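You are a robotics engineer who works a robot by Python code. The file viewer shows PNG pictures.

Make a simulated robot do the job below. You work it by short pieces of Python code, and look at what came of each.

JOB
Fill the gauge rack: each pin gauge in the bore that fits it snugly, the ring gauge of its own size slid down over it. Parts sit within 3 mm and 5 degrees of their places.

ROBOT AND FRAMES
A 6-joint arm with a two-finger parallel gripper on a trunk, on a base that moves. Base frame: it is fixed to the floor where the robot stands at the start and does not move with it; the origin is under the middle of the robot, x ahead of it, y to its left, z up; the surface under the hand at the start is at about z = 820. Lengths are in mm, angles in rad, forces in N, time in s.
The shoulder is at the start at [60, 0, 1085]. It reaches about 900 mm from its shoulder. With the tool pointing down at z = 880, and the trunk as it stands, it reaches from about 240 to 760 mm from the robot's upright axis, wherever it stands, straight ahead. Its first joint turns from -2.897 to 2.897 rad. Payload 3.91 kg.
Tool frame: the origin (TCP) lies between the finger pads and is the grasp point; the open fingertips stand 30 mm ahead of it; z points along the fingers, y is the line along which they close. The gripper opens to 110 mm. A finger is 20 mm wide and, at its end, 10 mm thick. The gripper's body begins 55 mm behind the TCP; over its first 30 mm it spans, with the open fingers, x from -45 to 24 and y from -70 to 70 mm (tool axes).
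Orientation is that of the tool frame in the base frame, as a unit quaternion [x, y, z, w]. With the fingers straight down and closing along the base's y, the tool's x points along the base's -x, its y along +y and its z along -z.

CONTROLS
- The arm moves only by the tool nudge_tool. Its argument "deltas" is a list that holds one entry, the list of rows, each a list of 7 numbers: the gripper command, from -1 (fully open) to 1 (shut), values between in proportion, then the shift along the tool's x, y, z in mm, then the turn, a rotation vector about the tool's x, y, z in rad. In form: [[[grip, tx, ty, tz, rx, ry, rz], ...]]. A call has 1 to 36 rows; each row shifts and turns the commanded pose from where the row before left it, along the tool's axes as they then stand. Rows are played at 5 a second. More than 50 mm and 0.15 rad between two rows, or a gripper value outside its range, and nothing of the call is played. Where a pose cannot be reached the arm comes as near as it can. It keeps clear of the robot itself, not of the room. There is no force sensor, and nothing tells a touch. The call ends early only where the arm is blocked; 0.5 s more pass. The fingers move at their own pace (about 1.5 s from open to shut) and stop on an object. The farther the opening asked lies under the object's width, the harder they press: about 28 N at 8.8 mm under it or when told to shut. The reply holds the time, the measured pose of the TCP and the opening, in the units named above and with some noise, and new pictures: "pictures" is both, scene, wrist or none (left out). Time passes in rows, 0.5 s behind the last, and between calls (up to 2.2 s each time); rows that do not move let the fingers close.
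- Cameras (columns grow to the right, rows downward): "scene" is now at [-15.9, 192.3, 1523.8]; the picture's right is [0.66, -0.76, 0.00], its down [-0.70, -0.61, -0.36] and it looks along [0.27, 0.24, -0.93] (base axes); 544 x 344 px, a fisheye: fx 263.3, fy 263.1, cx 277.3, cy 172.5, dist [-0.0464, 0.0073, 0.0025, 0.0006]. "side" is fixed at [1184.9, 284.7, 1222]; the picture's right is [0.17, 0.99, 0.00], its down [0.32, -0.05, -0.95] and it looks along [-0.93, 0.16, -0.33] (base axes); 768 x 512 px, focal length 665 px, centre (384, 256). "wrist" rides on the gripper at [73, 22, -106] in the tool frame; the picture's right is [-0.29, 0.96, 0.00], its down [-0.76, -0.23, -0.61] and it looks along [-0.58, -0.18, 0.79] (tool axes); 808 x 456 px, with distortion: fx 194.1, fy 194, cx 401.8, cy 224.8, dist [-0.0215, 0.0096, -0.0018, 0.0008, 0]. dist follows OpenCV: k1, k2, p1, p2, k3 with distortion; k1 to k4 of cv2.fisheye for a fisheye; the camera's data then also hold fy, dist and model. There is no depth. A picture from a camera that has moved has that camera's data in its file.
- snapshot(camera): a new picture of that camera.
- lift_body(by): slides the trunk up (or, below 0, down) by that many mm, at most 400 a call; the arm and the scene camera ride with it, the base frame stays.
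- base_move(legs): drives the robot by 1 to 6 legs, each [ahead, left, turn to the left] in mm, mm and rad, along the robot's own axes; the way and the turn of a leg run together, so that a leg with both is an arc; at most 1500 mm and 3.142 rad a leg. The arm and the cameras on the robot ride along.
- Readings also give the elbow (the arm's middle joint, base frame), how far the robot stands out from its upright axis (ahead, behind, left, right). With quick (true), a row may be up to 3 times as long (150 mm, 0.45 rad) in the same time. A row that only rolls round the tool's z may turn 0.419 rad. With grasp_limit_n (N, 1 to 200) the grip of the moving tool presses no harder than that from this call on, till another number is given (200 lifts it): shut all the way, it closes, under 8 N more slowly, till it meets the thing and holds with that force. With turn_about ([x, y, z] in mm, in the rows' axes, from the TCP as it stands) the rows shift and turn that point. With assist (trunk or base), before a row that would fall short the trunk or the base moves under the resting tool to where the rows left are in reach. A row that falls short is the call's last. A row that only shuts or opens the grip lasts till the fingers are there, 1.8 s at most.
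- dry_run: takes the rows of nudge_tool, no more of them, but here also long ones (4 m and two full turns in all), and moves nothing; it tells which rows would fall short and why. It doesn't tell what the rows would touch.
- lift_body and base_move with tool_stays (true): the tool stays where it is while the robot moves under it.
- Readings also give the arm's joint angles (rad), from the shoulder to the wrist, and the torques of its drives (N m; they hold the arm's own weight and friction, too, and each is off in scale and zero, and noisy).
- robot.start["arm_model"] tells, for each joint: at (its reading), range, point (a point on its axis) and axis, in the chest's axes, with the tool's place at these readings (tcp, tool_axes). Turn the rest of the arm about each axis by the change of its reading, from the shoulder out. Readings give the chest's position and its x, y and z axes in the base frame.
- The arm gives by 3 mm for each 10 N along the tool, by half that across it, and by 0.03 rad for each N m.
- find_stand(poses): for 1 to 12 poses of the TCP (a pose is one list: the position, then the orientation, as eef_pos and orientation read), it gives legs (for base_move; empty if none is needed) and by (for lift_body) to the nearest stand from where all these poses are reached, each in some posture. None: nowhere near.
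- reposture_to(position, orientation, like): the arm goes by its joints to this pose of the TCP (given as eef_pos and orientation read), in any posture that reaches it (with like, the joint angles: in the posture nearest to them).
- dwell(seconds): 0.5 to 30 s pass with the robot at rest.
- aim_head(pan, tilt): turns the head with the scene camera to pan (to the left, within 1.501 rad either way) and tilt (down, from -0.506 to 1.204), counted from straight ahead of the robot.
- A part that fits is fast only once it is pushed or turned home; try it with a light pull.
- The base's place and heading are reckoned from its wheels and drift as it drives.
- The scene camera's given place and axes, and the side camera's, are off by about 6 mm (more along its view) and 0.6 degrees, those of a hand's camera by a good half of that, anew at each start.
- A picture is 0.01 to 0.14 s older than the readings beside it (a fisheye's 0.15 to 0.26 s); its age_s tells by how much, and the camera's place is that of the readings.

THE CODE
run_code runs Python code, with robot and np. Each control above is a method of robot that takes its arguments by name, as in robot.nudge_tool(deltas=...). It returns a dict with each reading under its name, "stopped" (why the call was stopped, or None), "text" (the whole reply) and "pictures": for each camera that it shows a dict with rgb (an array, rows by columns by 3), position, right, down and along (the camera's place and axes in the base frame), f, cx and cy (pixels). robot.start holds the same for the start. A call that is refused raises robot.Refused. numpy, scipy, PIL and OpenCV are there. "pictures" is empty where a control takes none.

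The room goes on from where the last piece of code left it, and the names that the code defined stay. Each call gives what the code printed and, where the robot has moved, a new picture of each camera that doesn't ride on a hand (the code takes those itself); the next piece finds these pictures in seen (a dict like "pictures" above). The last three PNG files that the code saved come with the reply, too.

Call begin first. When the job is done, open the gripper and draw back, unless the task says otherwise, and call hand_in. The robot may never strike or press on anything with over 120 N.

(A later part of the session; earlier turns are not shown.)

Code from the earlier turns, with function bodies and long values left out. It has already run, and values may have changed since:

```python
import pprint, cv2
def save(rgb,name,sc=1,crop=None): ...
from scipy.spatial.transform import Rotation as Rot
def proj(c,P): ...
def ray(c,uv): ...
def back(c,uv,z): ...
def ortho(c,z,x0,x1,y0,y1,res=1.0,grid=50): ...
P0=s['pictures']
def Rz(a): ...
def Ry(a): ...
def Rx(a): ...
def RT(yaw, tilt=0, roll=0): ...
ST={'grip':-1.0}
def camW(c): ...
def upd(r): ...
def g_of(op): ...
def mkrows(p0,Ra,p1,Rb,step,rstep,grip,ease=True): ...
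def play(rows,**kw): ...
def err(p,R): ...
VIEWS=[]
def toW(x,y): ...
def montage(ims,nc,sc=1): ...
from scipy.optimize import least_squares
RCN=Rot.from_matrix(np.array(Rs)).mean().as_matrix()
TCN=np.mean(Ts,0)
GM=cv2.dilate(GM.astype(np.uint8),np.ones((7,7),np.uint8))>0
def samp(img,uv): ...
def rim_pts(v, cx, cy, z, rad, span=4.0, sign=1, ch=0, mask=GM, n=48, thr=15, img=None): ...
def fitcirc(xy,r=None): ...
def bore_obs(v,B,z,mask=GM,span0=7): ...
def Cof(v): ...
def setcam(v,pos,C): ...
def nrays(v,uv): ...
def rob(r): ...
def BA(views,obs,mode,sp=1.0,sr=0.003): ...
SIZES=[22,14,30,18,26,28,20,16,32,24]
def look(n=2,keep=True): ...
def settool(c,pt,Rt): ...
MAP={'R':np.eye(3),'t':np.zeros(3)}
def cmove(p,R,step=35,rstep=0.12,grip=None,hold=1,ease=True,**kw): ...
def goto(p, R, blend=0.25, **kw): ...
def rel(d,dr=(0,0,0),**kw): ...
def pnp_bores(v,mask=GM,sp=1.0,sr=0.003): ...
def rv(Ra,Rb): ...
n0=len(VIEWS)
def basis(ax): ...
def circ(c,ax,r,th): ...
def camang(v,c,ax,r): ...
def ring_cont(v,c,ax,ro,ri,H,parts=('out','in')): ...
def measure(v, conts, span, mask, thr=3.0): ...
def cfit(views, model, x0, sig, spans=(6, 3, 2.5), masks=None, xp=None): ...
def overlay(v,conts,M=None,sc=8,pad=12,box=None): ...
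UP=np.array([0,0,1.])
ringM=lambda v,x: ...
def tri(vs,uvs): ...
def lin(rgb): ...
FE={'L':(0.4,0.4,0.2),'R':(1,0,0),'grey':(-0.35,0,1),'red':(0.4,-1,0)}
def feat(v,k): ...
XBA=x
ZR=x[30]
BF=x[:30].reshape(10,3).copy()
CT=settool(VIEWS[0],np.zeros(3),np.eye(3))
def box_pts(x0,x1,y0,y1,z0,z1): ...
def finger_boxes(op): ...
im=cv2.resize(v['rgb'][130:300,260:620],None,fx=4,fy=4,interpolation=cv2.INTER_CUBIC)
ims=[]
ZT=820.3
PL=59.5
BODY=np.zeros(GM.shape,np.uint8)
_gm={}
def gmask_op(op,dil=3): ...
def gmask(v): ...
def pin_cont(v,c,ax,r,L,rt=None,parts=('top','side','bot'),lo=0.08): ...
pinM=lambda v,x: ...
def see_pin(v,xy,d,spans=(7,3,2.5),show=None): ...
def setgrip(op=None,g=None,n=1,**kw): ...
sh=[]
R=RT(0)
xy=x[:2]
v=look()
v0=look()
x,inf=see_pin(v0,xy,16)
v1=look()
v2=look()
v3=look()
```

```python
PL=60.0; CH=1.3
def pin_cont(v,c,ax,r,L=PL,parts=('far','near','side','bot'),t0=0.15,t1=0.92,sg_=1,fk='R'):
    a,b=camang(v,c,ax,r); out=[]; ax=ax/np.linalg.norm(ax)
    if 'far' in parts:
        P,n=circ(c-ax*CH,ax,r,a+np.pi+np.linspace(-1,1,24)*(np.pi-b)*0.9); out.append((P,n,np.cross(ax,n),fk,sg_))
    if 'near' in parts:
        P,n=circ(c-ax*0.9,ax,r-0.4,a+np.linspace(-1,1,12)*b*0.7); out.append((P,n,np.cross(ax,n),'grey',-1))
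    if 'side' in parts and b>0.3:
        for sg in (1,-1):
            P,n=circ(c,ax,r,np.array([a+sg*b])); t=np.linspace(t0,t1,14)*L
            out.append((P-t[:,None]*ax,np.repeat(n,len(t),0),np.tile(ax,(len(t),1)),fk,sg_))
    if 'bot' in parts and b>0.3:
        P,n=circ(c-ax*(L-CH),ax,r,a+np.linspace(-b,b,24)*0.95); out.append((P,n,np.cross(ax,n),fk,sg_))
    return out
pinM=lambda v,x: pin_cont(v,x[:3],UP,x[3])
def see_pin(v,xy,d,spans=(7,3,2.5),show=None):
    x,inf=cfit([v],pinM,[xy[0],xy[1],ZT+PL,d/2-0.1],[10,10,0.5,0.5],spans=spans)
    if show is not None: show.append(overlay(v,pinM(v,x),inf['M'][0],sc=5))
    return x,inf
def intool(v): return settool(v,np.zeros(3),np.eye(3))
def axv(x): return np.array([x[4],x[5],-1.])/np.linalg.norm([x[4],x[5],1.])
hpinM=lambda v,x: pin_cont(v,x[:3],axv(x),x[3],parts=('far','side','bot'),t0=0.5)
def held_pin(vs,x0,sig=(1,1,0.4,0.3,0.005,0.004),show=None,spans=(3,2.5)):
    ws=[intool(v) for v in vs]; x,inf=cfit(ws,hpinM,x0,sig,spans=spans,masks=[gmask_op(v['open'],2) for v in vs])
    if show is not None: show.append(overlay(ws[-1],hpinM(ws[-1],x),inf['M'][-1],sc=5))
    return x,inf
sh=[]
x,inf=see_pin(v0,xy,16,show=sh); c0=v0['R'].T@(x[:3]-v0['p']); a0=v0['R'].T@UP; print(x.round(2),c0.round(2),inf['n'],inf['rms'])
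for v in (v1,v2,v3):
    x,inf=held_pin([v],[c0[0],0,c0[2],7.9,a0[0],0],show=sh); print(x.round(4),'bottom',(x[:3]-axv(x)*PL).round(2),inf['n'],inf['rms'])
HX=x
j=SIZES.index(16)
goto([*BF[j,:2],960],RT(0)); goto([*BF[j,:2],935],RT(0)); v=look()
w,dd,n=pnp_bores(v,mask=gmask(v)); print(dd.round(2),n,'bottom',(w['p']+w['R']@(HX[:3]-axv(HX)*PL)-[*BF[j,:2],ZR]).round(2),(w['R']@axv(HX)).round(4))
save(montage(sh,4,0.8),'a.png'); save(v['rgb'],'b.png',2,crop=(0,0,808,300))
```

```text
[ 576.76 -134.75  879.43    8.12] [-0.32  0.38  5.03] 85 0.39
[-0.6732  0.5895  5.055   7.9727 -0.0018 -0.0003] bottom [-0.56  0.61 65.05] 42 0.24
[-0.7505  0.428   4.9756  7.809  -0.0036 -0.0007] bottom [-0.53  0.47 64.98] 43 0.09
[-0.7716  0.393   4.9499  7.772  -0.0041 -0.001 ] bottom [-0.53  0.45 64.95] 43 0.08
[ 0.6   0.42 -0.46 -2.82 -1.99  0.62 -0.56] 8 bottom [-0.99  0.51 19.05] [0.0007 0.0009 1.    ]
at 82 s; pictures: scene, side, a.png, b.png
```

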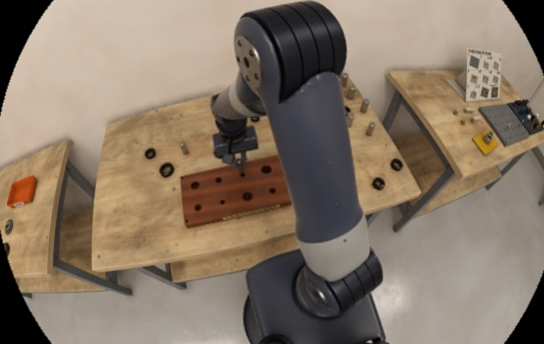

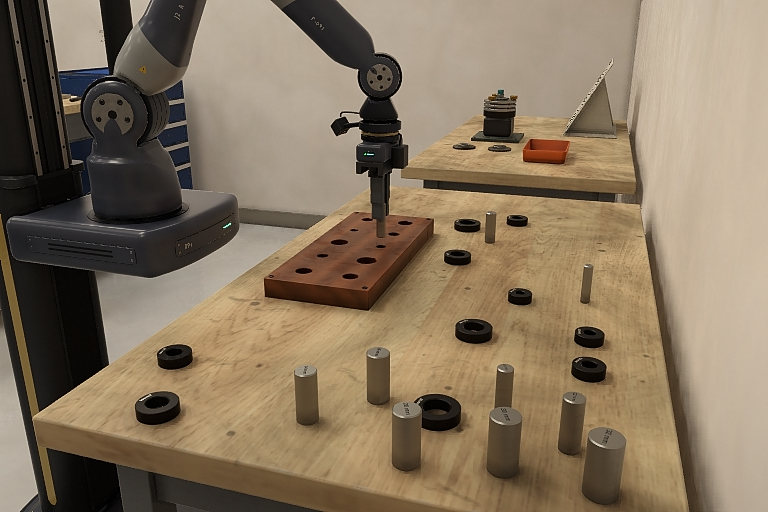

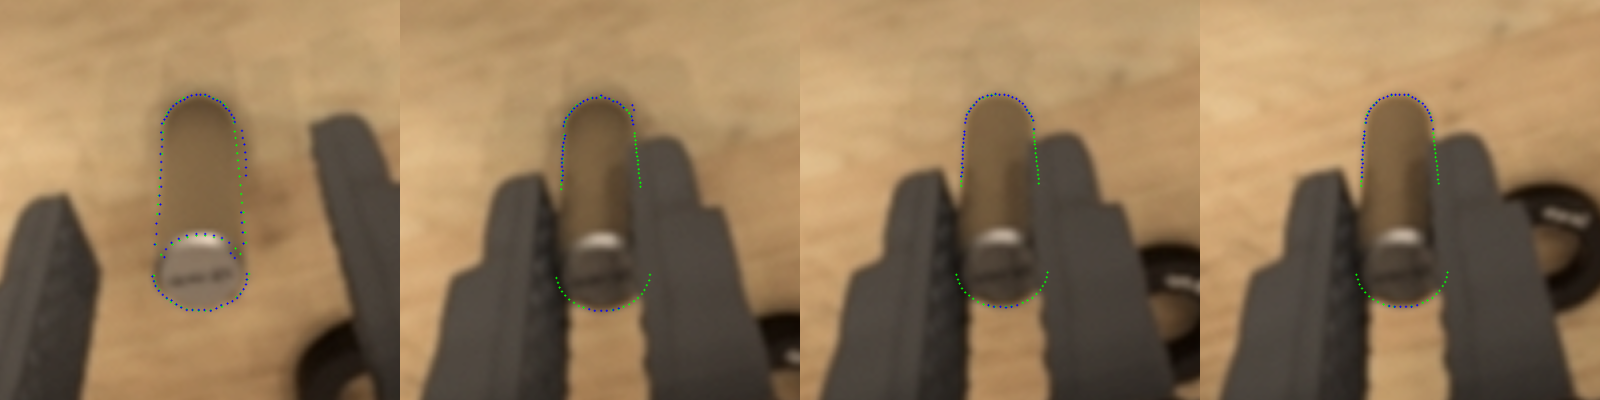

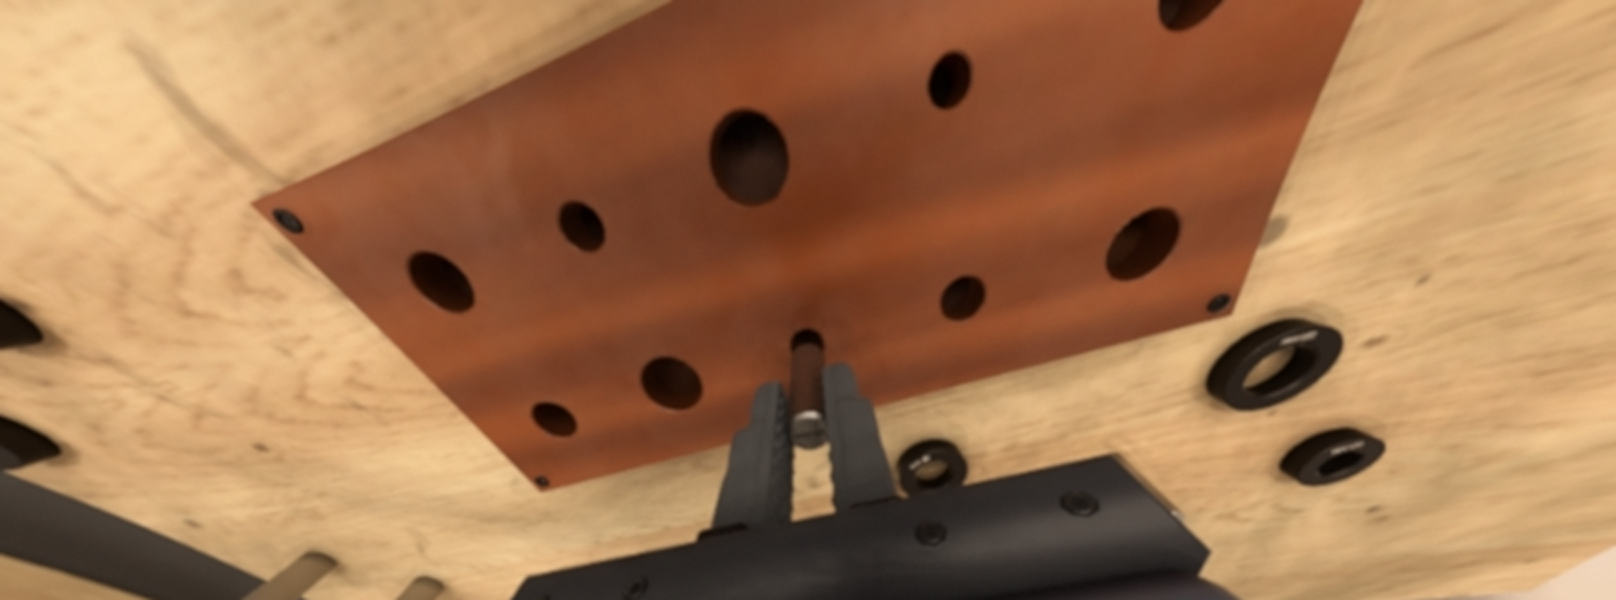

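```python
FE['G']=(0,1,0)
PLACED={}  # bore index -> 'pin' / 'ring'
ZPT=ZR+38
def cyl_mask(v,m,c,ax,r,L):
    th=np.linspace(0,2*np.pi,32,endpoint=False); P=np.vstack([circ(c,ax,r,th)[0],circ(c-ax*L,ax,r,th)[0]])
    d=P-v['position']; z=d@v['along']; 
    ok=z>0.25*np.linalg.norm(d,axis=1)
    if ok.sum()<3: return
    u=proj(v,P[ok]).clip(-2000,3000); cv2.fillConvexPoly(m,cv2.convexHull((u*16).round().astype(np.int32)),1,shift=4)
def scene_mask(v,held=None,skip=(),dil=4):
    m=np.zeros(GM.shape,np.uint8)
    for j,k in PLACED.items():
        if j in skip: continue
        cyl_mask(v,m,np.array([*BF[j,:2],ZPT]),UP,SIZES[j]/2+1,ZPT-ZR)
        if k=='ring': cyl_mask(v,m,np.array([*BF[j,:2],ZR+15]),UP,SIZES[j]/2+12,15)
    if held is not None: cyl_mask(CT,m,*held)
    return (cv2.dilate(m,cv2.getStructuringElement(cv2.MORPH_ELLIPSE,(2*dil+1,2*dil+1)))>0)|gmask_op(v['open'],4)
RECT=None; SCR=None
def rect_cont(v,q,vis=None):
    c=np.array([q[0],q[1],ZR]); e=Rz(q[2]); out=[]
    for k,(nrm,tan,h,l) in enumerate(((e[:,0],e[:,1],q[3],q[4]),(-e[:,0],e[:,1],q[3],q[4]),(e[:,1],e[:,0],q[4],q[3]),(-e[:,1],e[:,0],q[4],q[3]))):
        t=np.linspace(-l+6,l-6,int(round(l/40))*16); P=c+nrm*h+t[:,None]*tan
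        ok=np.full(len(t),(v['position']-c)@nrm<h-15)
        out.append((P,np.tile(nrm,(len(t),1)),np.tile(tan,(len(t),1)),'G',1,ok))
    return out
def rack_cont(v,bias=0,ebias=0):
    out=[]; th=np.linspace(0,2*np.pi,32,endpoint=False)
    for j in range(10):
        if j in PLACED: continue
        P,n=circ(np.array([*BF[j,:2],ZR]),UP,BF[j,2]+bias,th); out.append((P,n,np.cross(UP,n),'R',1))
    if SCR is not None:
        for q in SCR:
            P,n=circ(q[:3],UP,q[3],th[::2]); out.append((P,n,np.cross(UP,n),'R',1))
    if RECT is not None: out+=rect_cont(v,RECT+[0,0,0,ebias,ebias])
    return out
def locate(v,held=None,sp=1.5,sr=0.003,spans=(5,3,2.5),show=None):
    d=np.zeros(8); feat(v,'R'); feat(v,'G')
    def cam(d): return settool(v,v['p']+d[:3],Rot.from_rotvec(d[3:6]*1e-3).as_matrix()@v['R'])
    for span in spans:
        w=cam(d); M=measure(w,rack_cont(w,d[6],d[7]),span,scene_mask(w,held),thr=1.5)
        def f(d):
            w2=cam(d); res=[rob(((proj(w2,ct[0][i])-u)*nn).sum(1)/0.3) for ct,(i,u,nn,g) in zip(rack_cont(w,d[6],d[7]),M)]
            return np.concatenate(res+[d[:3]/sp,d[3:6]*1e-3/sr,d[6:]/0.1])
        o=least_squares(f,d); d=o.x
    w=cam(d); r=o.fun[:-8]; cov=np.linalg.inv(o.jac.T@o.jac)
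    w['loc']=dict(d=d.round(2),n=len(r),rms=round(float(np.sqrt(np.mean(r**2))*0.3),2),sd=np.sqrt(np.diag(cov))[:6].round(2))
    if show is not None:
        im=cv2.resize(v['rgb'][:300],None,fx=2,fy=2,interpolation=cv2.INTER_CUBIC)
        for m in M:
            for u in m[1]: cv2.circle(im,tuple(((u+0.25)*2).round().astype(int).tolist()),1,(0,255,255),-1)
        show.append(im)
    return w
CV=[]
for v_ in VIEWS[:15]:
    Rt=Rot.from_matrix(np.array([v_['tR'],Cof(v_)@RCN.T])).mean().as_matrix(); pt=0.5*(v_['tp']+v_['position']-Rt@TCN)
    w=locate(settool(v_,pt,Rt)); CV.append(w); print(w['loc'])
q,inf=cfit(CV,rect_cont,[419.2,125.7,0.0025,85,203],[3,3,0.02,3,3],spans=(6,3,2.5)); print(q.round(4),inf['n'],inf['rms']); 
scr=[]
for sx in (-1,1):
    for sy in (-1,1):
        c=np.array([q[0],q[1],ZR])+Rz(q[2])@[sx*(q[3]-8),sy*(q[4]-8),0]
        def sm(v,x):
            P,n=circ(x[:3],UP,x[3],np.linspace(0,2*np.pi,16,endpoint=False)); return [(P,n,np.cross(UP,n),'R',1)]
        x,inf=cfit(CV,sm,[*c,4.3],[3,3,1,1],spans=(3,2.5,2.5)); print(c.round(1),x.round(2),inf['n'],inf['rms']); scr.append(x)
RECT=q; SCR=np.array(scr)
sh=[]
for w in CV[:8]: print(locate(w)['loc'])
w=locate(v,held=(HX[:3],axv(HX),8,PL),show=sh); print(w['loc'],'bottom',(w['p']+w['R']@(HX[:3]-axv(HX)*PL)-[*BF[j,:2],ZR]).round(2)); save(sh[0],'a.png')
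```

```text
{'d': array([-0.87, -0.23,  0.11, -0.27, -1.21,  1.14,  0.01,  0.  ]), 'n': 320, 'rms': 0.13, 'sd': array([0.24, 0.14, 0.08, 0.71, 1.49, 0.26])}
{'d': array([-0.96,  0.49, -0.41, -1.15, -2.28, -0.47, -0.04,  0.  ]), 'n': 300, 'rms': 0.18, 'sd': array([0.11, 0.07, 0.05, 0.46, 1.09, 0.21])}
{'d': array([ 0.38,  0.45, -0.73,  0.99, -0.36, -1.08, -0.03,  0.  ]), 'n': 270, 'rms': 0.21, 'sd': array([0.11, 0.07, 0.09, 0.5 , 1.07, 0.24])}
{'d': array([ 0.8 , -0.15,  0.34, -0.89,  0.61,  1.4 , -0.03,  0.  ]), 'n': 320, 'rms': 0.17, 'sd': array([0.1 , 0.05, 0.11, 0.46, 0.93, 0.24])}
{'d': array([-0.52,  0.91, -0.31, -2.16, -1.64, -3.32, -0.01,  0.  ]), 'n': 259, 'rms': 0.2, 'sd': array([0.17, 0.07, 0.09, 0.54, 1.55, 0.23])}
{'d': array([-0.12, -0.54,  0.61, -2.59, -1.15, -0.24,  0.01,  0.  ]), 'n': 183, 'rms': 0.13, 'sd': array([0.21, 0.14, 0.09, 1.16, 1.91, 0.4 ])}
{'d': array([ 0.58,  0.42, -0.24, -2.44, -2.13, -0.64,  0.06,  0.  ]), 'n': 241, 'rms': 0.12, 'sd': array([0.29, 0.18, 0.11, 1.13, 1.89, 0.37])}
{'d': array([-0.92,  0.38,  0.36, -0.64, -0.71, -0.11,  0.03,  0.  ]), 'n': 288, 'rms': 0.12, 'sd': array([0.4 , 0.24, 0.16, 1.08, 2.05, 0.34])}
{'d': array([-0.2 , -0.21,  0.47,  0.8 , -2.81,  1.45,  0.03,  0.  ]), 'n': 215, 'rms': 0.16, 'sd': array([0.18, 0.11, 0.08, 0.89, 1.71, 0.36])}
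{'d': array([-0.15, -0.18,  0.15,  3.3 , -2.18, -1.19,  0.08,  0.  ]), 'n': 222, 'rms': 0.14, 'sd': array([0.18, 0.11, 0.09, 0.92, 1.67, 0.38])}
{'d': array([ 0.07,  0.5 ,  0.3 ,  2.46, -2.  ,  2.06,  0.06,  0.  ]), 'n': 252, 'rms': 0.12, 'sd': array([0.29, 0.18, 0.15, 1.15, 1.84, 0.44])}
{'d': array([ 0.35, -0.57,  0.14, -0.61, -2.13, -0.37, -0.02,  0.  ]), 'n': 240, 'rms': 0.18, 'sd': array([0.17, 0.09, 0.07, 0.53, 1.28, 0.24])}
{'d': array([ 0.33,  0.  , -0.02, -0.51, -1.13, -0.34,  0.02,  0.  ]), 'n': 260, 'rms': 0.13, 'sd': array([0.2 , 0.12, 0.08, 0.76, 1.71, 0.31])}
{'d': array([ 0.3 , -0.84,  0.32,  1.21, -1.4 ,  0.34, -0.01,  0.  ]), 'n': 310, 'rms': 0.14, 'sd': array([0.18, 0.11, 0.07, 0.6 , 1.3 , 0.24])}
{'d': array([ 0.26, -0.43, -0.98, -0.8 , -0.44, -0.08, -0.03,  0.  ]), 'n': 299, 'rms': 0.15, 'sd': array([0.17, 0.1 , 0.06, 0.57, 1.27, 0.25])}
[419.5789 125.6708   0.0029  84.9032 199.6586] 2132 0.23
[343.2 -66.2 851.1] [344.17 -65.09 851.95   4.71] 160 0.39
[342.1 317.1 851.1] [342.95 315.96 852.01   4.67] 77 0.17
[497.  -65.8 851.1] [495.84 -65.03 852.47   4.84] 134 0.56
[495.9 317.6 851.1] [495.57 316.9  852.73   5.43] 157 0.64
{'d': array([ 0.14,  0.08, -0.08, -0.44,  0.69,  0.03,  0.01, -0.03]), 'n': 548, 'rms': 0.23, 'sd': array([0.16, 0.09, 0.06, 0.4 , 0.91, 0.19])}
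{'d': array([ 0.14,  0.05, -0.05, -0.35,  1.22,  0.02, -0.04, -0.08]), 'n': 502, 'rms': 0.26, 'sd': array([0.07, 0.05, 0.04, 0.26, 0.64, 0.15])}
{'d': array([-0.01,  0.18,  0.11, -1.37, -0.47,  0.05, -0.02, -0.09]), 'n': 433, 'rms': 0.24, 'sd': array([0.08, 0.05, 0.06, 0.29, 0.73, 0.17])}
{'d': array([ 0.01, -0.01, -0.15, -0.54, -0.59, -0.24, -0.04, -0.1 ]), 'n': 554, 'rms': 0.23, 'sd': array([0.07, 0.04, 0.07, 0.26, 0.59, 0.13])}
{'d': array([-0.17, -0.03,  0.08,  0.47, -1.56,  0.46, -0.01,  0.02]), 'n': 445, 'rms': 0.23, 'sd': array([0.1 , 0.05, 0.06, 0.32, 0.85, 0.17])}
{'d': array([-0.25, -0.07,  0.04,  0.67, -2.63, -0.08,  0.01,  0.17]), 'n': 284, 'rms': 0.17, 'sd': array([0.15, 0.09, 0.08, 0.75, 1.22, 0.34])}
{'d': array([-0.19,  0.15,  0.07, -1.1 , -1.25, -0.21,  0.07,  0.25]), 'n': 358, 'rms': 0.2, 'sd': array([0.22, 0.14, 0.09, 0.81, 1.38, 0.3 ])}
{'d': array([ 0.81,  0.25, -0.31, -1.09,  4.54,  0.55,  0.03,  0.25]), 'n': 536, 'rms': 0.21, 'sd': array([0.25, 0.15, 0.11, 0.57, 1.25, 0.22])}
{'d': array([ 0.87,  0.4 , -0.71, -2.9 , -0.3 ,  0.87, -0.  , -0.16]), 'n': 473, 'rms': 0.26, 'sd': array([0.06, 0.05, 0.04, 0.25, 0.63, 0.15])} bottom [-0.84  0.49 18.8 ]
at 82 s; pictures: a.png
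```

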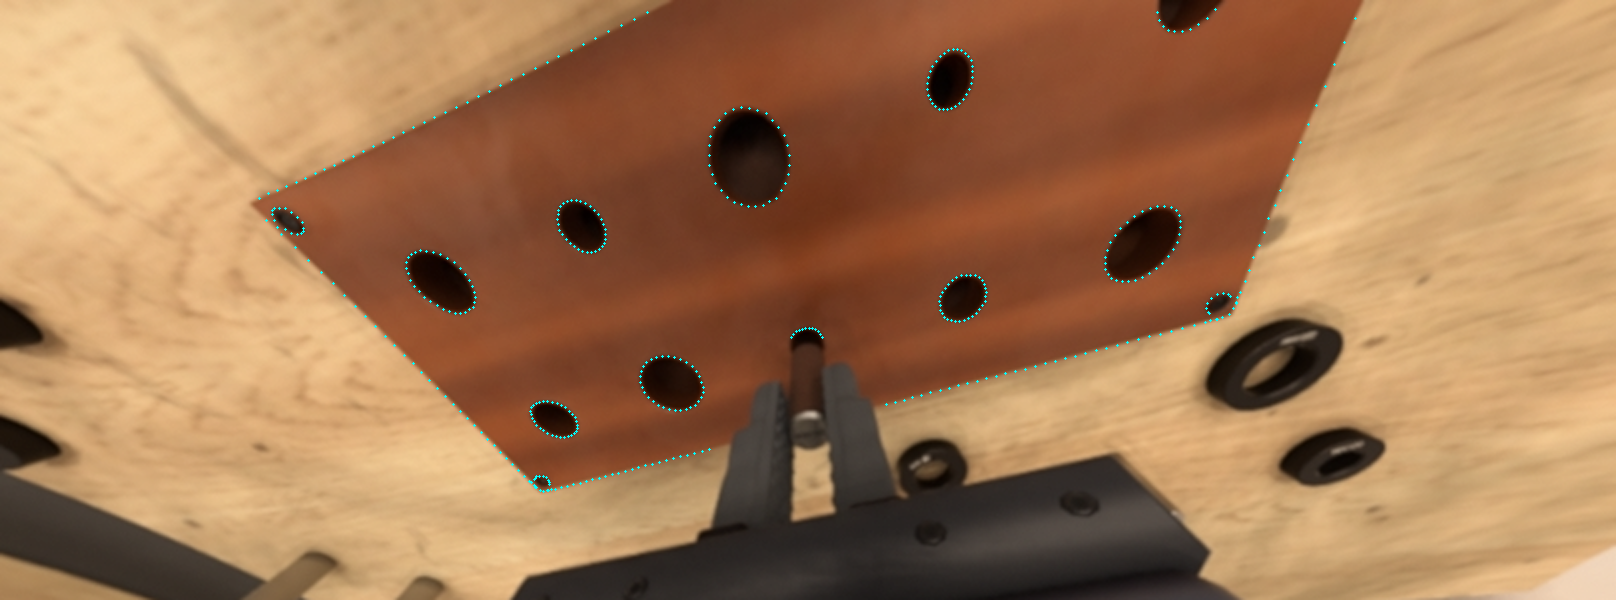

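```python
SCR=None
def state(j,HX,L=PL,rad=None,n=1):
    v=look(n,keep=False); w=locate(v,held=(HX[:3],axv(HX),HX[3] if rad is None else rad,L)); ST['v']=w
    b=w['p']+w['R']@(HX[:3]-axv(HX)*L)-[*BF[j,:2],ZR]; a=w['R']@axv(HX)
    cb=MAP['R']@(ST['cp']+ST['cR']@(HX[:3]-axv(HX)*L))+MAP['t']-[*BF[j,:2],ZR]
    return b,a,b-cb
def corr(dp,a,HX,L=PL,ka=1.0,**kw):
    # shift the held part's lower end by dp, and turn about that end toward upright
    dr=np.cross(a,UP)*ka; arm=-(MAP['R']@ST['cR']@(HX[:3]-axv(HX)*L))
    return rel(np.array(dp)+np.cross(dr,arm),dr,**kw)
j=SIZES.index(16)
b,a,o=state(j,HX); print(b.round(2),a.round(4),o.round(2))
corr([-b[0],-b[1],8-b[2]],a,HX,ka=0,step=6)
b,a,o=state(j,HX); print(b.round(2),a.round(4),o.round(2))
corr([-b[0]*0.7,-b[1]*0.7,3-b[2]],a,HX,ka=0,step=6)
b,a,o=state(j,HX); print(b.round(2),a.round(4),o.round(2))
for i in range(3):
    if np.hypot(*b[:2])<0.3: break
    corr([-b[0]*0.5,-b[1]*0.5,0],a,HX,ka=0); b,a,o=state(j,HX); print(b.round(2),a.round(4),o.round(2))
o0=o.copy()
for i in range(4):
    rel([0,0,-2.5]); b,a,o=state(j,HX); print('down',b.round(2),a.round(4),(o-o0).round(2),ST['r']['joint torques'],ST['open'])
    if o[2]-o0[2]>1.5: break
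save(ST['v']['rgb'],'a.png',6,crop=(330,120,480,260))
```

```text
[-0.85  0.51 18.85] [0.0019 0.0011 1.    ] [-0.7   0.12 -0.04]
[ 2.05 -1.17  7.14] [0.0027 0.0011 1.    ] [ 1.35 -1.04 -0.9 ]
[ 0.61 -0.17  3.78] [0.0033 0.0013 1.    ] [ 1.35 -0.87 -0.12]
[0.25 0.66 3.8 ] [0.003  0.0014 1.    ] [ 1.29 -0.12 -0.09]
[0.27 0.69 3.9 ] [0.003  0.0011 1.    ] [1.44 0.24 0.  ]
[ 0.5  -0.55  4.01] [0.0033 0.0011 1.    ] [ 1.8  -0.66  0.11]
down [-1.05 -0.41  2.06] [0.0031 0.0014 1.    ] [-1.55  0.14  0.55] [-0.14, -15.35, 0.1, -4.56, 0.03, -0.03, 0.04] 15.1
down [-0.23 -0.81 -0.41] [0.003  0.0011 1.    ] [-0.73 -0.26  0.58] [0.45, -15.18, 0.11, -4.89, 0.12, 0.06, -0.01] 15.1
down [-0.17 -0.28 -2.57] [ 0.0062 -0.0011  1.    ] [-0.67  0.27  0.93] [0.84, -15.29, 0.13, -4.99, -0.07, -0.18, -0.01] 15.1
down [-0.06 -0.01 -5.68] [0.0062 0.0012 1.    ] [-0.56  0.54  0.31] [-0.09, -15.62, 0.11, -5.63, -0.07, -0.27, 0.07] 15.1
at 88 s; pictures: scene, side, a.png
```

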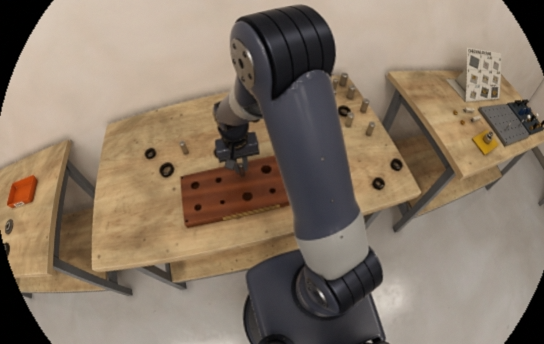

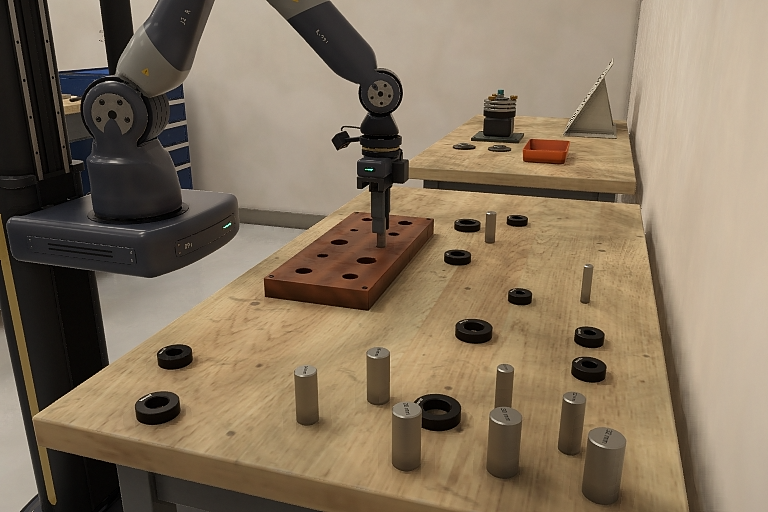

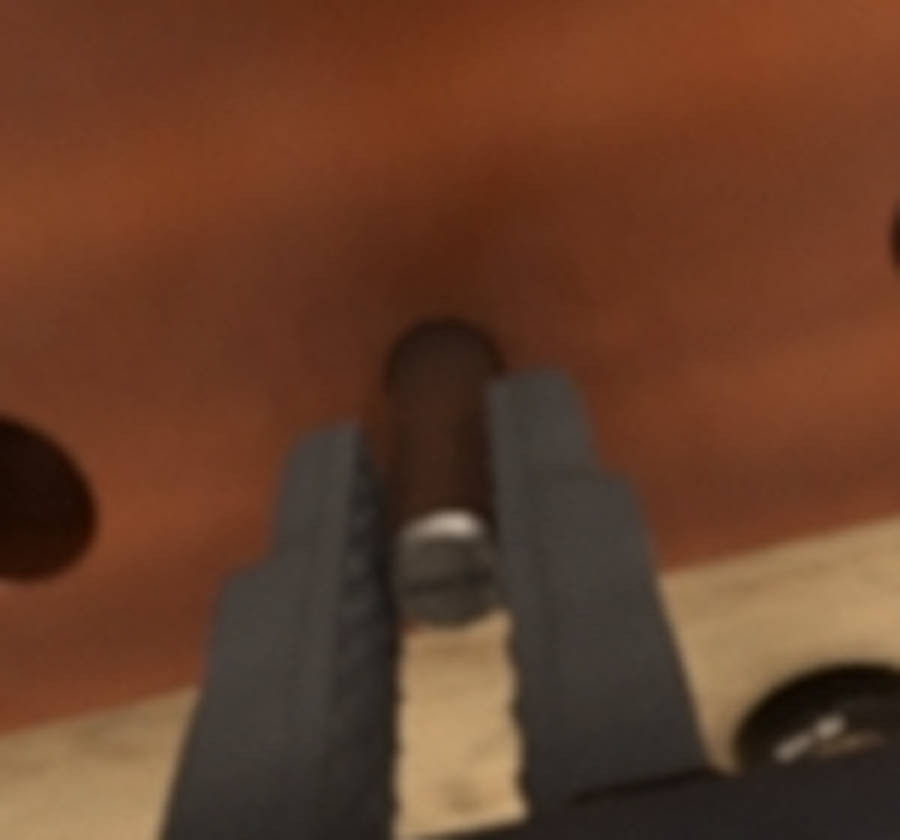

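```python
for i in range(10):
    rel([0,0,-4 if b[2]>-14 else -2]); b,a,o=state(j,HX); print('down',b.round(2),a.round(4),(o-o0).round(2),ST['r']['joint torques'],ST['open'])
    if o[2]-o0[2]>1.8 or b[2]<-30: break
save(ST['v']['rgb'],'a.png',6,crop=(330,120,480,260))
```

```text
down [-0.03 -0.09 -9.62] [0.0059 0.0009 1.    ] [-0.53  0.46  0.38] [0.7, -15.82, 0.07, -5.31, 0.02, -0.21, 0.01] 15.1
down [ -0.05  -0.12 -13.55] [0.005  0.0005 1.    ] [-0.55  0.43  0.44] [0.67, -16.13, 0.11, -5.06, -0.09, -0.33, 0.02] 15.1
down [ -0.38  -0.34 -17.49] [ 0.0021 -0.0019  1.    ] [-0.88  0.21  0.5 ] [0.54, -15.81, 0.12, -3.54, -0.33, 0.16, 0.07] 15.1
down [ -0.21  -0.38 -19.69] [ 0.0041 -0.0002  1.    ] [-0.71  0.17  0.3 ] [0.74, -15.39, 0.16, -4.71, -0.16, -0.08, 0.04] 15.1
down [ -0.16  -0.36 -20.93] [ 0.0045 -0.0004  1.    ] [-0.66  0.19  1.06] [0.67, -14.96, 0.15, -4.44, -0.23, -0.3, 0.08] 15.1
down [ -0.13  -0.35 -20.98] [ 0.0038 -0.0001  1.    ] [-0.63  0.2   3.02] [0.74, -13.31, 0.14, -3.76, -0.17, -0.31, 0.03] 15.1
at 91 s; pictures: scene, side, a.png
```

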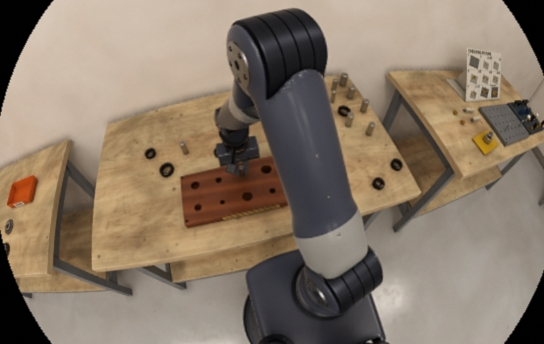

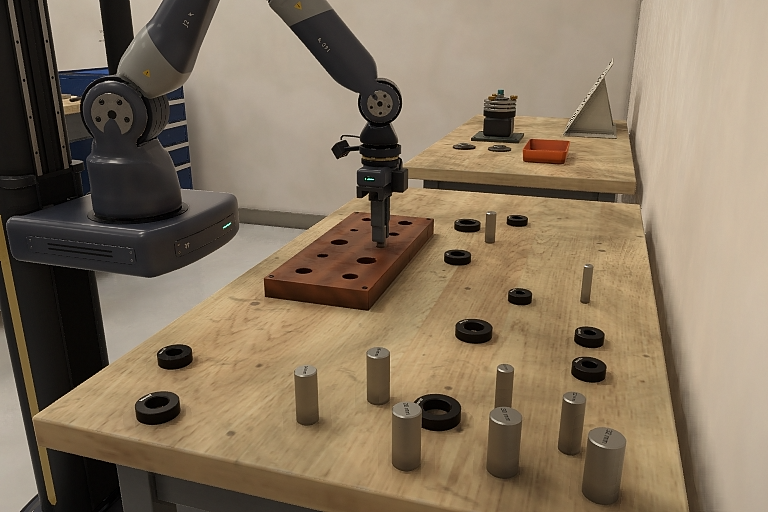

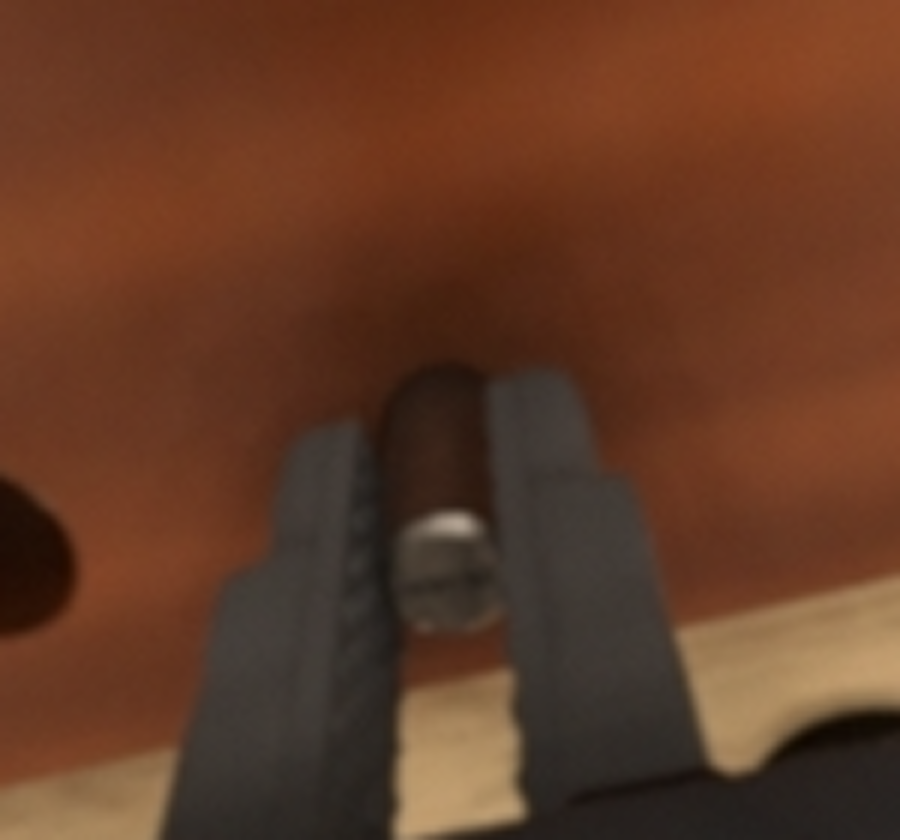

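```python
rel([0,0,2.2]); setgrip(24); setgrip(40); rel([0,0,20],step=10); PLACED[j]='pin'; ZPT=ZR+39
seatM=lambda v,x: pin_cont(v,x[:3],UP,x[3],L=38,parts=('far','near'),sg_=-1,fk='G')
sh=[]
for k in range(2):
    if k: rel([0,0,35])
    w=locate(look()); print(w['loc'])
    x,inf=cfit([w],seatM,[*BF[j,:2],ZPT,7.9],[2,2,0.01,.5],spans=(3,2.5)); print((x[:3]-[*BF[j,:2],ZR]).round(2),x[3].round(2),inf['n'],inf['rms']); sh.append(overlay(w,seatM(w,x),inf['M'][0],sc=8,box=35))
save(montage(sh,2),'a.png')
```

```text
{'d': array([ 0.27, -0.18, -0.51, -0.81, -0.41,  0.2 , -0.  , -0.2 ]), 'n': 398, 'rms': 0.2, 'sd': array([0.05, 0.04, 0.04, 0.22, 0.61, 0.16])}
[-0.19  0.2  39.  ] 7.92 35 0.34
{'d': array([ 0.95,  0.36, -0.84, -1.15, -1.7 ,  0.28, -0.01, -0.11]), 'n': 416, 'rms': 0.16, 'sd': array([0.09, 0.05, 0.05, 0.29, 0.77, 0.17])}
[-0.3  -0.01 39.  ] 7.89 36 0.16
at 95 s; pictures: scene, side, a.png
```

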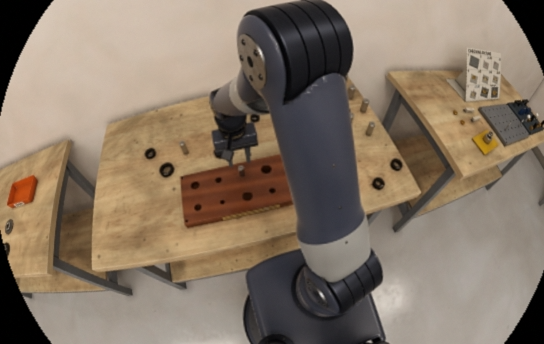

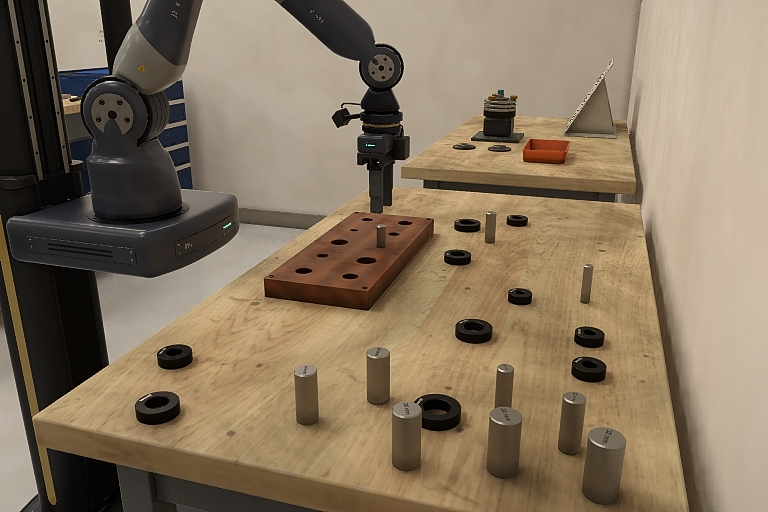

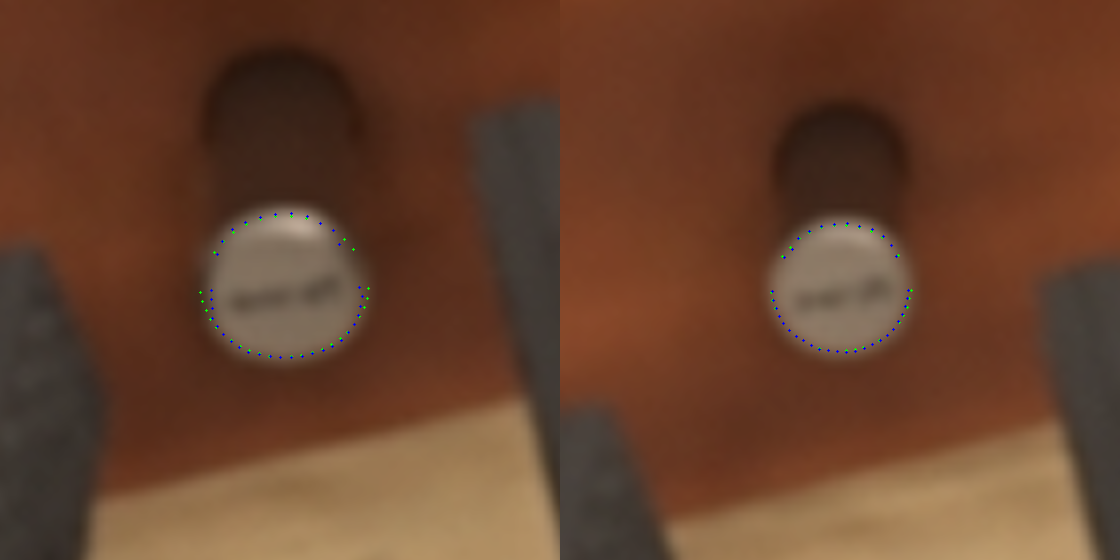

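```python
ZTR=985
def cur(): return MAP['R']@ST['cp']+MAP['t'], MAP['R']@ST['cR']
def rise(z=ZTR,step=20):
    p,R=cur()
    if p[2]<z-2: goto([p[0],p[1],z],R,step=step)
def pick_pin(xy,d,R,dz=5.0,extra=28,zup=ZTR):
    sh=[]; xy=np.array(xy,float); zg=ZT+PL+dz
    rise(zup); goto([*xy,zup],R,grip=g_of(d+extra)); goto([*xy,930],R)
    v=look(); x,inf=see_pin(v,xy,d,spans=(10,6,3,2.5),show=sh); print('see',x.round(2),inf['n'],inf['rms'],ST['r']['joint angles'])
    if inf['n']<40 or inf['rms']>0.6 or abs(2*x[3]-d)>1.2: save(montage(sh,3),'a.png'); raise RuntimeError('pin fit')
    xy=x[:2]; goto([*xy,917],R,step=15); v=look(); x,inf=see_pin(v,xy,d,spans=(4,3,2.5)); print('see',x.round(2),inf['n'],inf['rms'],(v['p']-[*x[:2],917]).round(2))
    if np.linalg.norm(v['p'][:2]-x[:2])>5: raise RuntimeError('off')
    xy=x[:2]; goto([*xy,zg],R,step=10)
    for i in range(4):
        v0=look(); x,inf=see_pin(v0,xy,d,spans=(4,3,2.5)); e=x[:3]+[0,0,dz]-v0['p']; print('err',e.round(2),rv(v0['R'],R).round(1),inf['n'],inf['rms'])
        if np.hypot(*e[:2])<0.9 and abs(e[2])<2: break
        rel(e*0.7)
    sh.append(overlay(v0,pinM(v0,x),inf['M'][0],sc=5))
    c0=v0['R'].T@(x[:3]-v0['p']); a0=v0['R'].T@UP
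    setgrip(d+6); setgrip(g=1.0); print('opening',ST['open'])
    if abs(ST['open']-(d-0.9))>0.9: raise RuntimeError('width')
    rel([0,0,25],step=10); v2=look(); rel([0,0,zup-zg-25],step=20); v3=look()
    ST['hv']=(v2,v3); ST['c0']=(c0,a0)
    for vv in (v2,v3):
        x,inf=held_pin([vv],[c0[0],0.4,c0[2],d/2-0.2,a0[0],0],sig=(1,0.6,0.4,0.2,0.005,0.004),show=sh); print('held',x.round(4),'bottom',(x[:3]-axv(x)*PL).round(2),inf['n'],inf['rms'],ST['open'])
        if vv is v2 or inf['rms']<best[1]: best=(x,inf['rms'])
    save(montage(sh,4,0.8),'a.png'); return best[0]
def insert_pin(d,HX,R=None,zup=ZTR):
    j=SIZES.index(d); R=RT(0) if R is None else R
    tgt=lambda gap: np.array([*BF[j,:2],ZR+gap])-R@(HX[:3]-axv(HX)*PL)
    rise(zup); goto([*tgt(0)[:2],zup],R); goto(tgt(18),R,step=20)
    def S(tag):
        b,a,o=state(j,HX); print(tag,b.round(2),a[:2].round(4),o.round(2),ST['v']['loc']['n'],ST['v']['loc']['rms'],ST['r']['joint torques'][1]); 
        if ST['v']['loc']['rms']>0.45 or ST['v']['loc']['n']<100: raise RuntimeError('locate')
        return b,a,o
    b,a,o=S('high'); corr([-b[0]*.7,-b[1]*.7,9-b[2]],a,HX,ka=0.7,step=6)
    b,a,o=S('mid'); corr([-b[0]*.6,-b[1]*.6,3.5-b[2]],a,HX,ka=0.5,step=6)
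    for attempt in range(4):
        b,a,o=S('low'); oz=[o[2]]
        for i in range(5):
            if np.hypot(*b[:2])<0.6: break
            corr([-b[0]*.5,-b[1]*.5,0.5*(3-b[2])],a,HX,ka=0); b,a,o=S('low'); oz.append(o[2])
        o0=np.mean(oz); ok=False
        for i in range(16):
            k=0.4 if b[2]>0.5 else 0
            dz=-2.5 if b[2]>-4 else (-5 if b[2]>-13 else -2.5 if b[2]>-18.5 else -1.7)
            rel([-b[0]*k,-b[1]*k,dz]); b,a,o=S('  down')
            if b[2]<-19.5 and o[2]-o0>1.6: ok=True;break
            if b[2]<-24: raise RuntimeError('too deep')
            if o[2]-o0>3.0: break
        if ok: break
        if b[2]<-5: raise RuntimeError('jam')
        rel([0,0,(o[2]-o0)+3.5-b[2]])
    else: raise RuntimeError('no entry')
    rel([0,0,o[2]-o0-0.3]); setgrip(d+6); setgrip(d+24); rel([0,0,50],step=12); PLACED[j]='pin'
    return check_pin(j)
SEAT={}
def check_pin(j,w=None,show=True):
    w=locate(look()) if w is None else w
    x,inf=cfit([w],seatM,[*BF[j,:2],ZPT,SIZES[j]/2-0.1],[2,2,0.01,.3],spans=(3,2.5)); print('seated',SIZES[j],(x[:3]-[*BF[j,:2],ZR]).round(2),x[3].round(2),inf['n'],inf['rms']); SEAT[j]=x
    if show: save(overlay(w,seatM(w,x),inf['M'][0],sc=5,box=50),'b.png')
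HX=pick_pin([535.4,-360.2],24,RT(0))
```

```text
see [ 534.63 -366.69  880.31   12.99] 35 0.58 [0.648, 1.045, 0.0, 0.927, 0.005, 1.173, -0.651]
Traceback (most recent call last):
  File "code24", line 63, in <module>
    HX=pick_pin([535.4,-360.2],24,RT(0))
  File "code24", line 11, in pick_pin
    if inf['n']<40 or inf['rms']>0.6 or abs(2*x[3]-d)>1.2: save(montage(sh,3),'a.png'); raise RuntimeError('pin fit')
                                                                                        ^^^^^^^^^^^^^^^^^^^^^^^^^^^^^
RuntimeError: pin fit
at 103 s; pictures: scene, side, a.png
```

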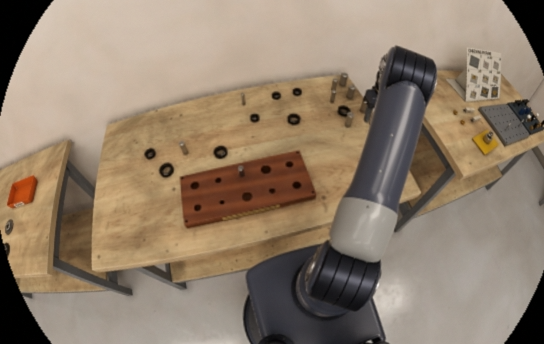

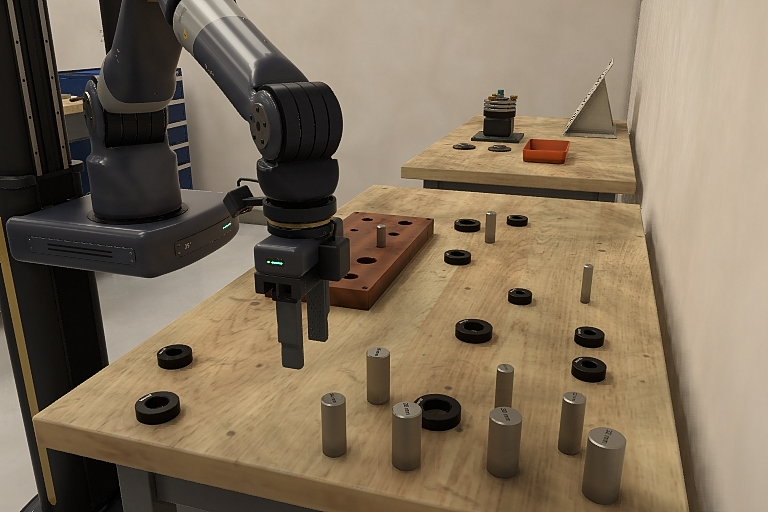

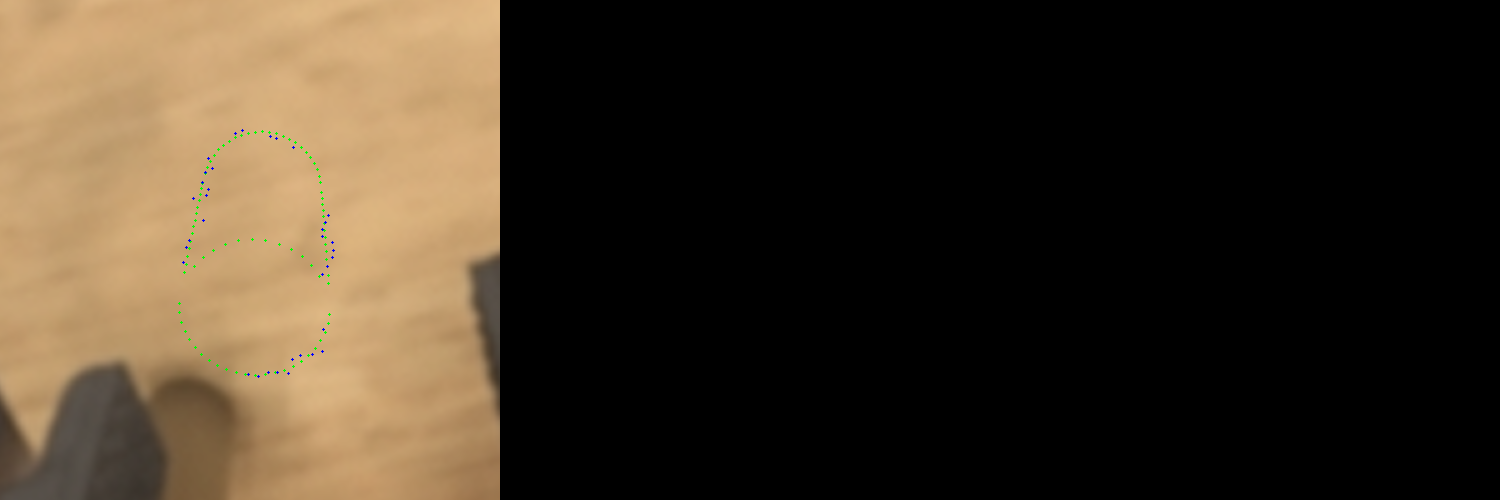

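```python
a=P0['side']['rgb'].astype(float); b_=seen['side']['rgb'].astype(float); b_*=a.mean()/b_.mean()
save(np.clip(np.abs(a-b_)*3,0,255).astype(np.uint8),'a.png',1.5)
v=VIEWS[-1]; save(v['rgb'],'b.png',2,crop=(0,0,808,320))
SIDE=camW(P0['side'])
print('old',back(SIDE,[305.5,370.5],880),'new',back(SIDE,[333.5,397.5],880)); print(ST['r']['text'])
```

```text
old [[ 526.73028683 -358.86689578  880.        ]] new [[ 574.57188051 -400.20886831  880.        ]]
t: 102.3
eef_pos: [562.8, 315.8, 929.4]
orientation: [-0.523, 0.852, 0.003, -0.003]
opening: 52.0
joint angles: [0.648, 1.045, 0.0, 0.927, 0.005, 1.173, -0.651]
joint torques: [-0.15, -22.02, 0.09, -6.61, 0.05, -0.06, 0.05]
elbow: [300.2, 183.1, 1293.5]
joints allow a turn about the tool's z of: [3.665, -2.269]
trunk travel left (down, up): [-525.0, 65.0]
robot x, y, heading: [-4.7, -0.2, 1.102]
stands out: [592.0, 296.0, 296.0, 416.0]
chest position: [0.5, 0.4, 1085.3]
chest axes: [[0.4544, 0.8908, -0.001], [-0.8908, 0.4544, 0.0005], [0.0009, 0.0006, 1.0]]
head pan, tilt: [-0.248, 0.998]
at 103 s; pictures: a.png, b.png
```

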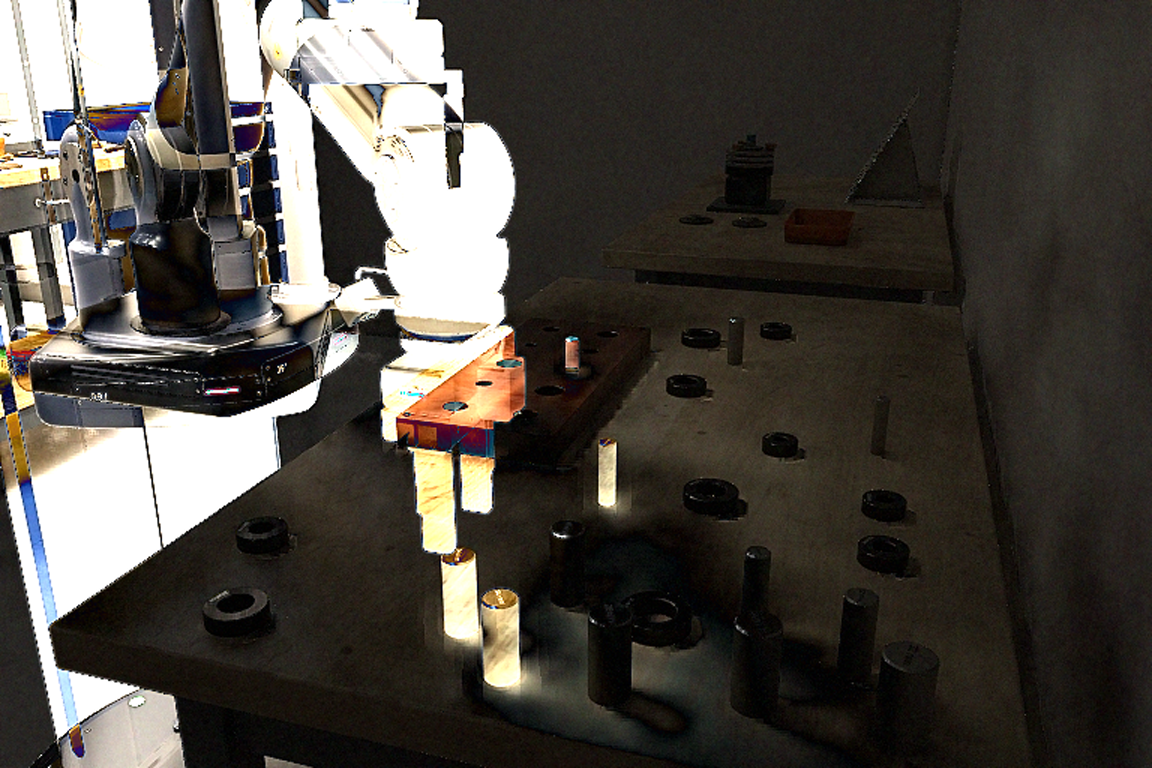

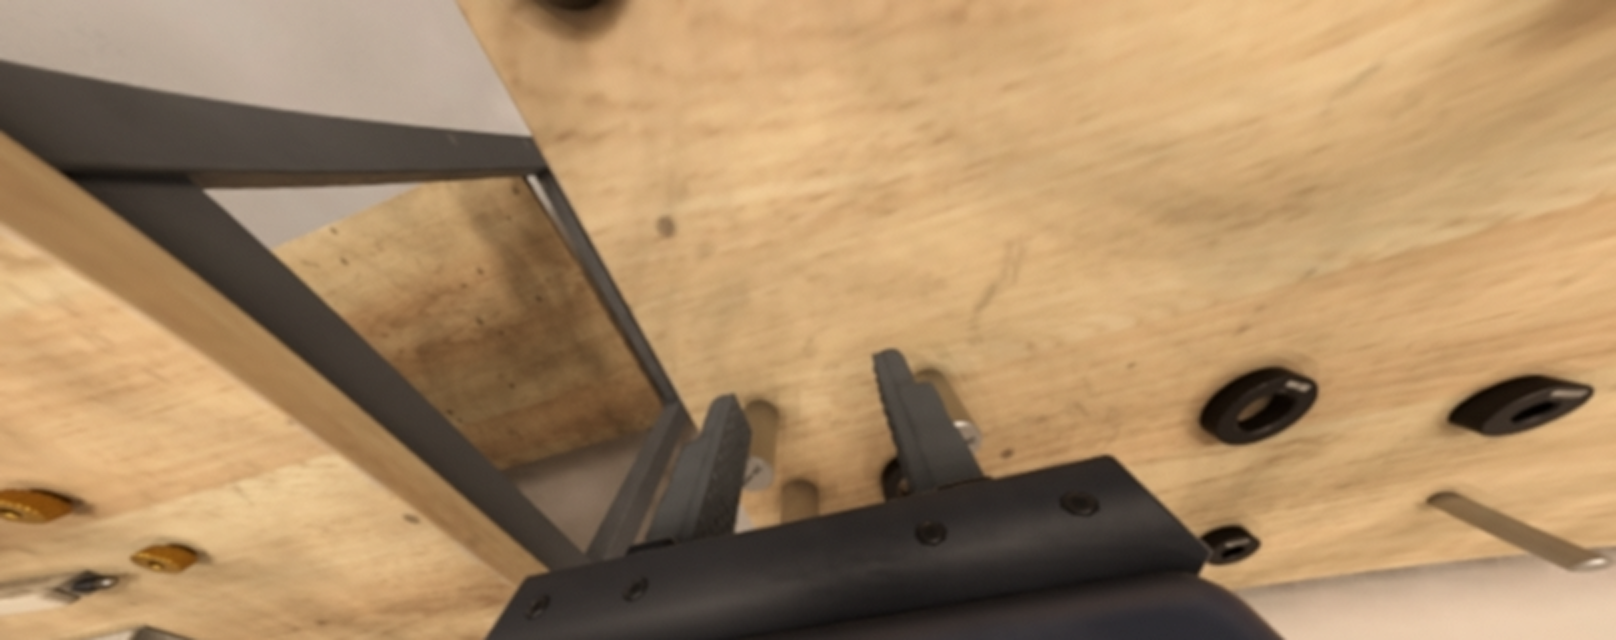

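```python
HX=pick_pin([583,-401.5],24,RT(0))
```

```text
see [ 586.97 -406.56  880.24   12.15] 88 0.25 [0.653, 1.241, 0.0, 0.522, 0.0, 1.375, -0.654]
see [ 586.89 -406.09  880.     12.16] 88 0.34 [-0.11 -0.34  0.66]
err [ 0.07 -0.84 -1.08] [-1.1 -2.8  1.3] 83 0.38
opening 23.2
held [ 0.073   0.1952  5.9228 11.8378 -0.0046 -0.0028] bottom [ 0.35  0.36 65.92] 50 0.18 23.2
held [ 0.1049  0.1562  5.9882 11.8489 -0.0036 -0.0025] bottom [ 0.32  0.31 65.99] 50 0.11 23.2
at 114 s; pictures: scene, side, a.png
```

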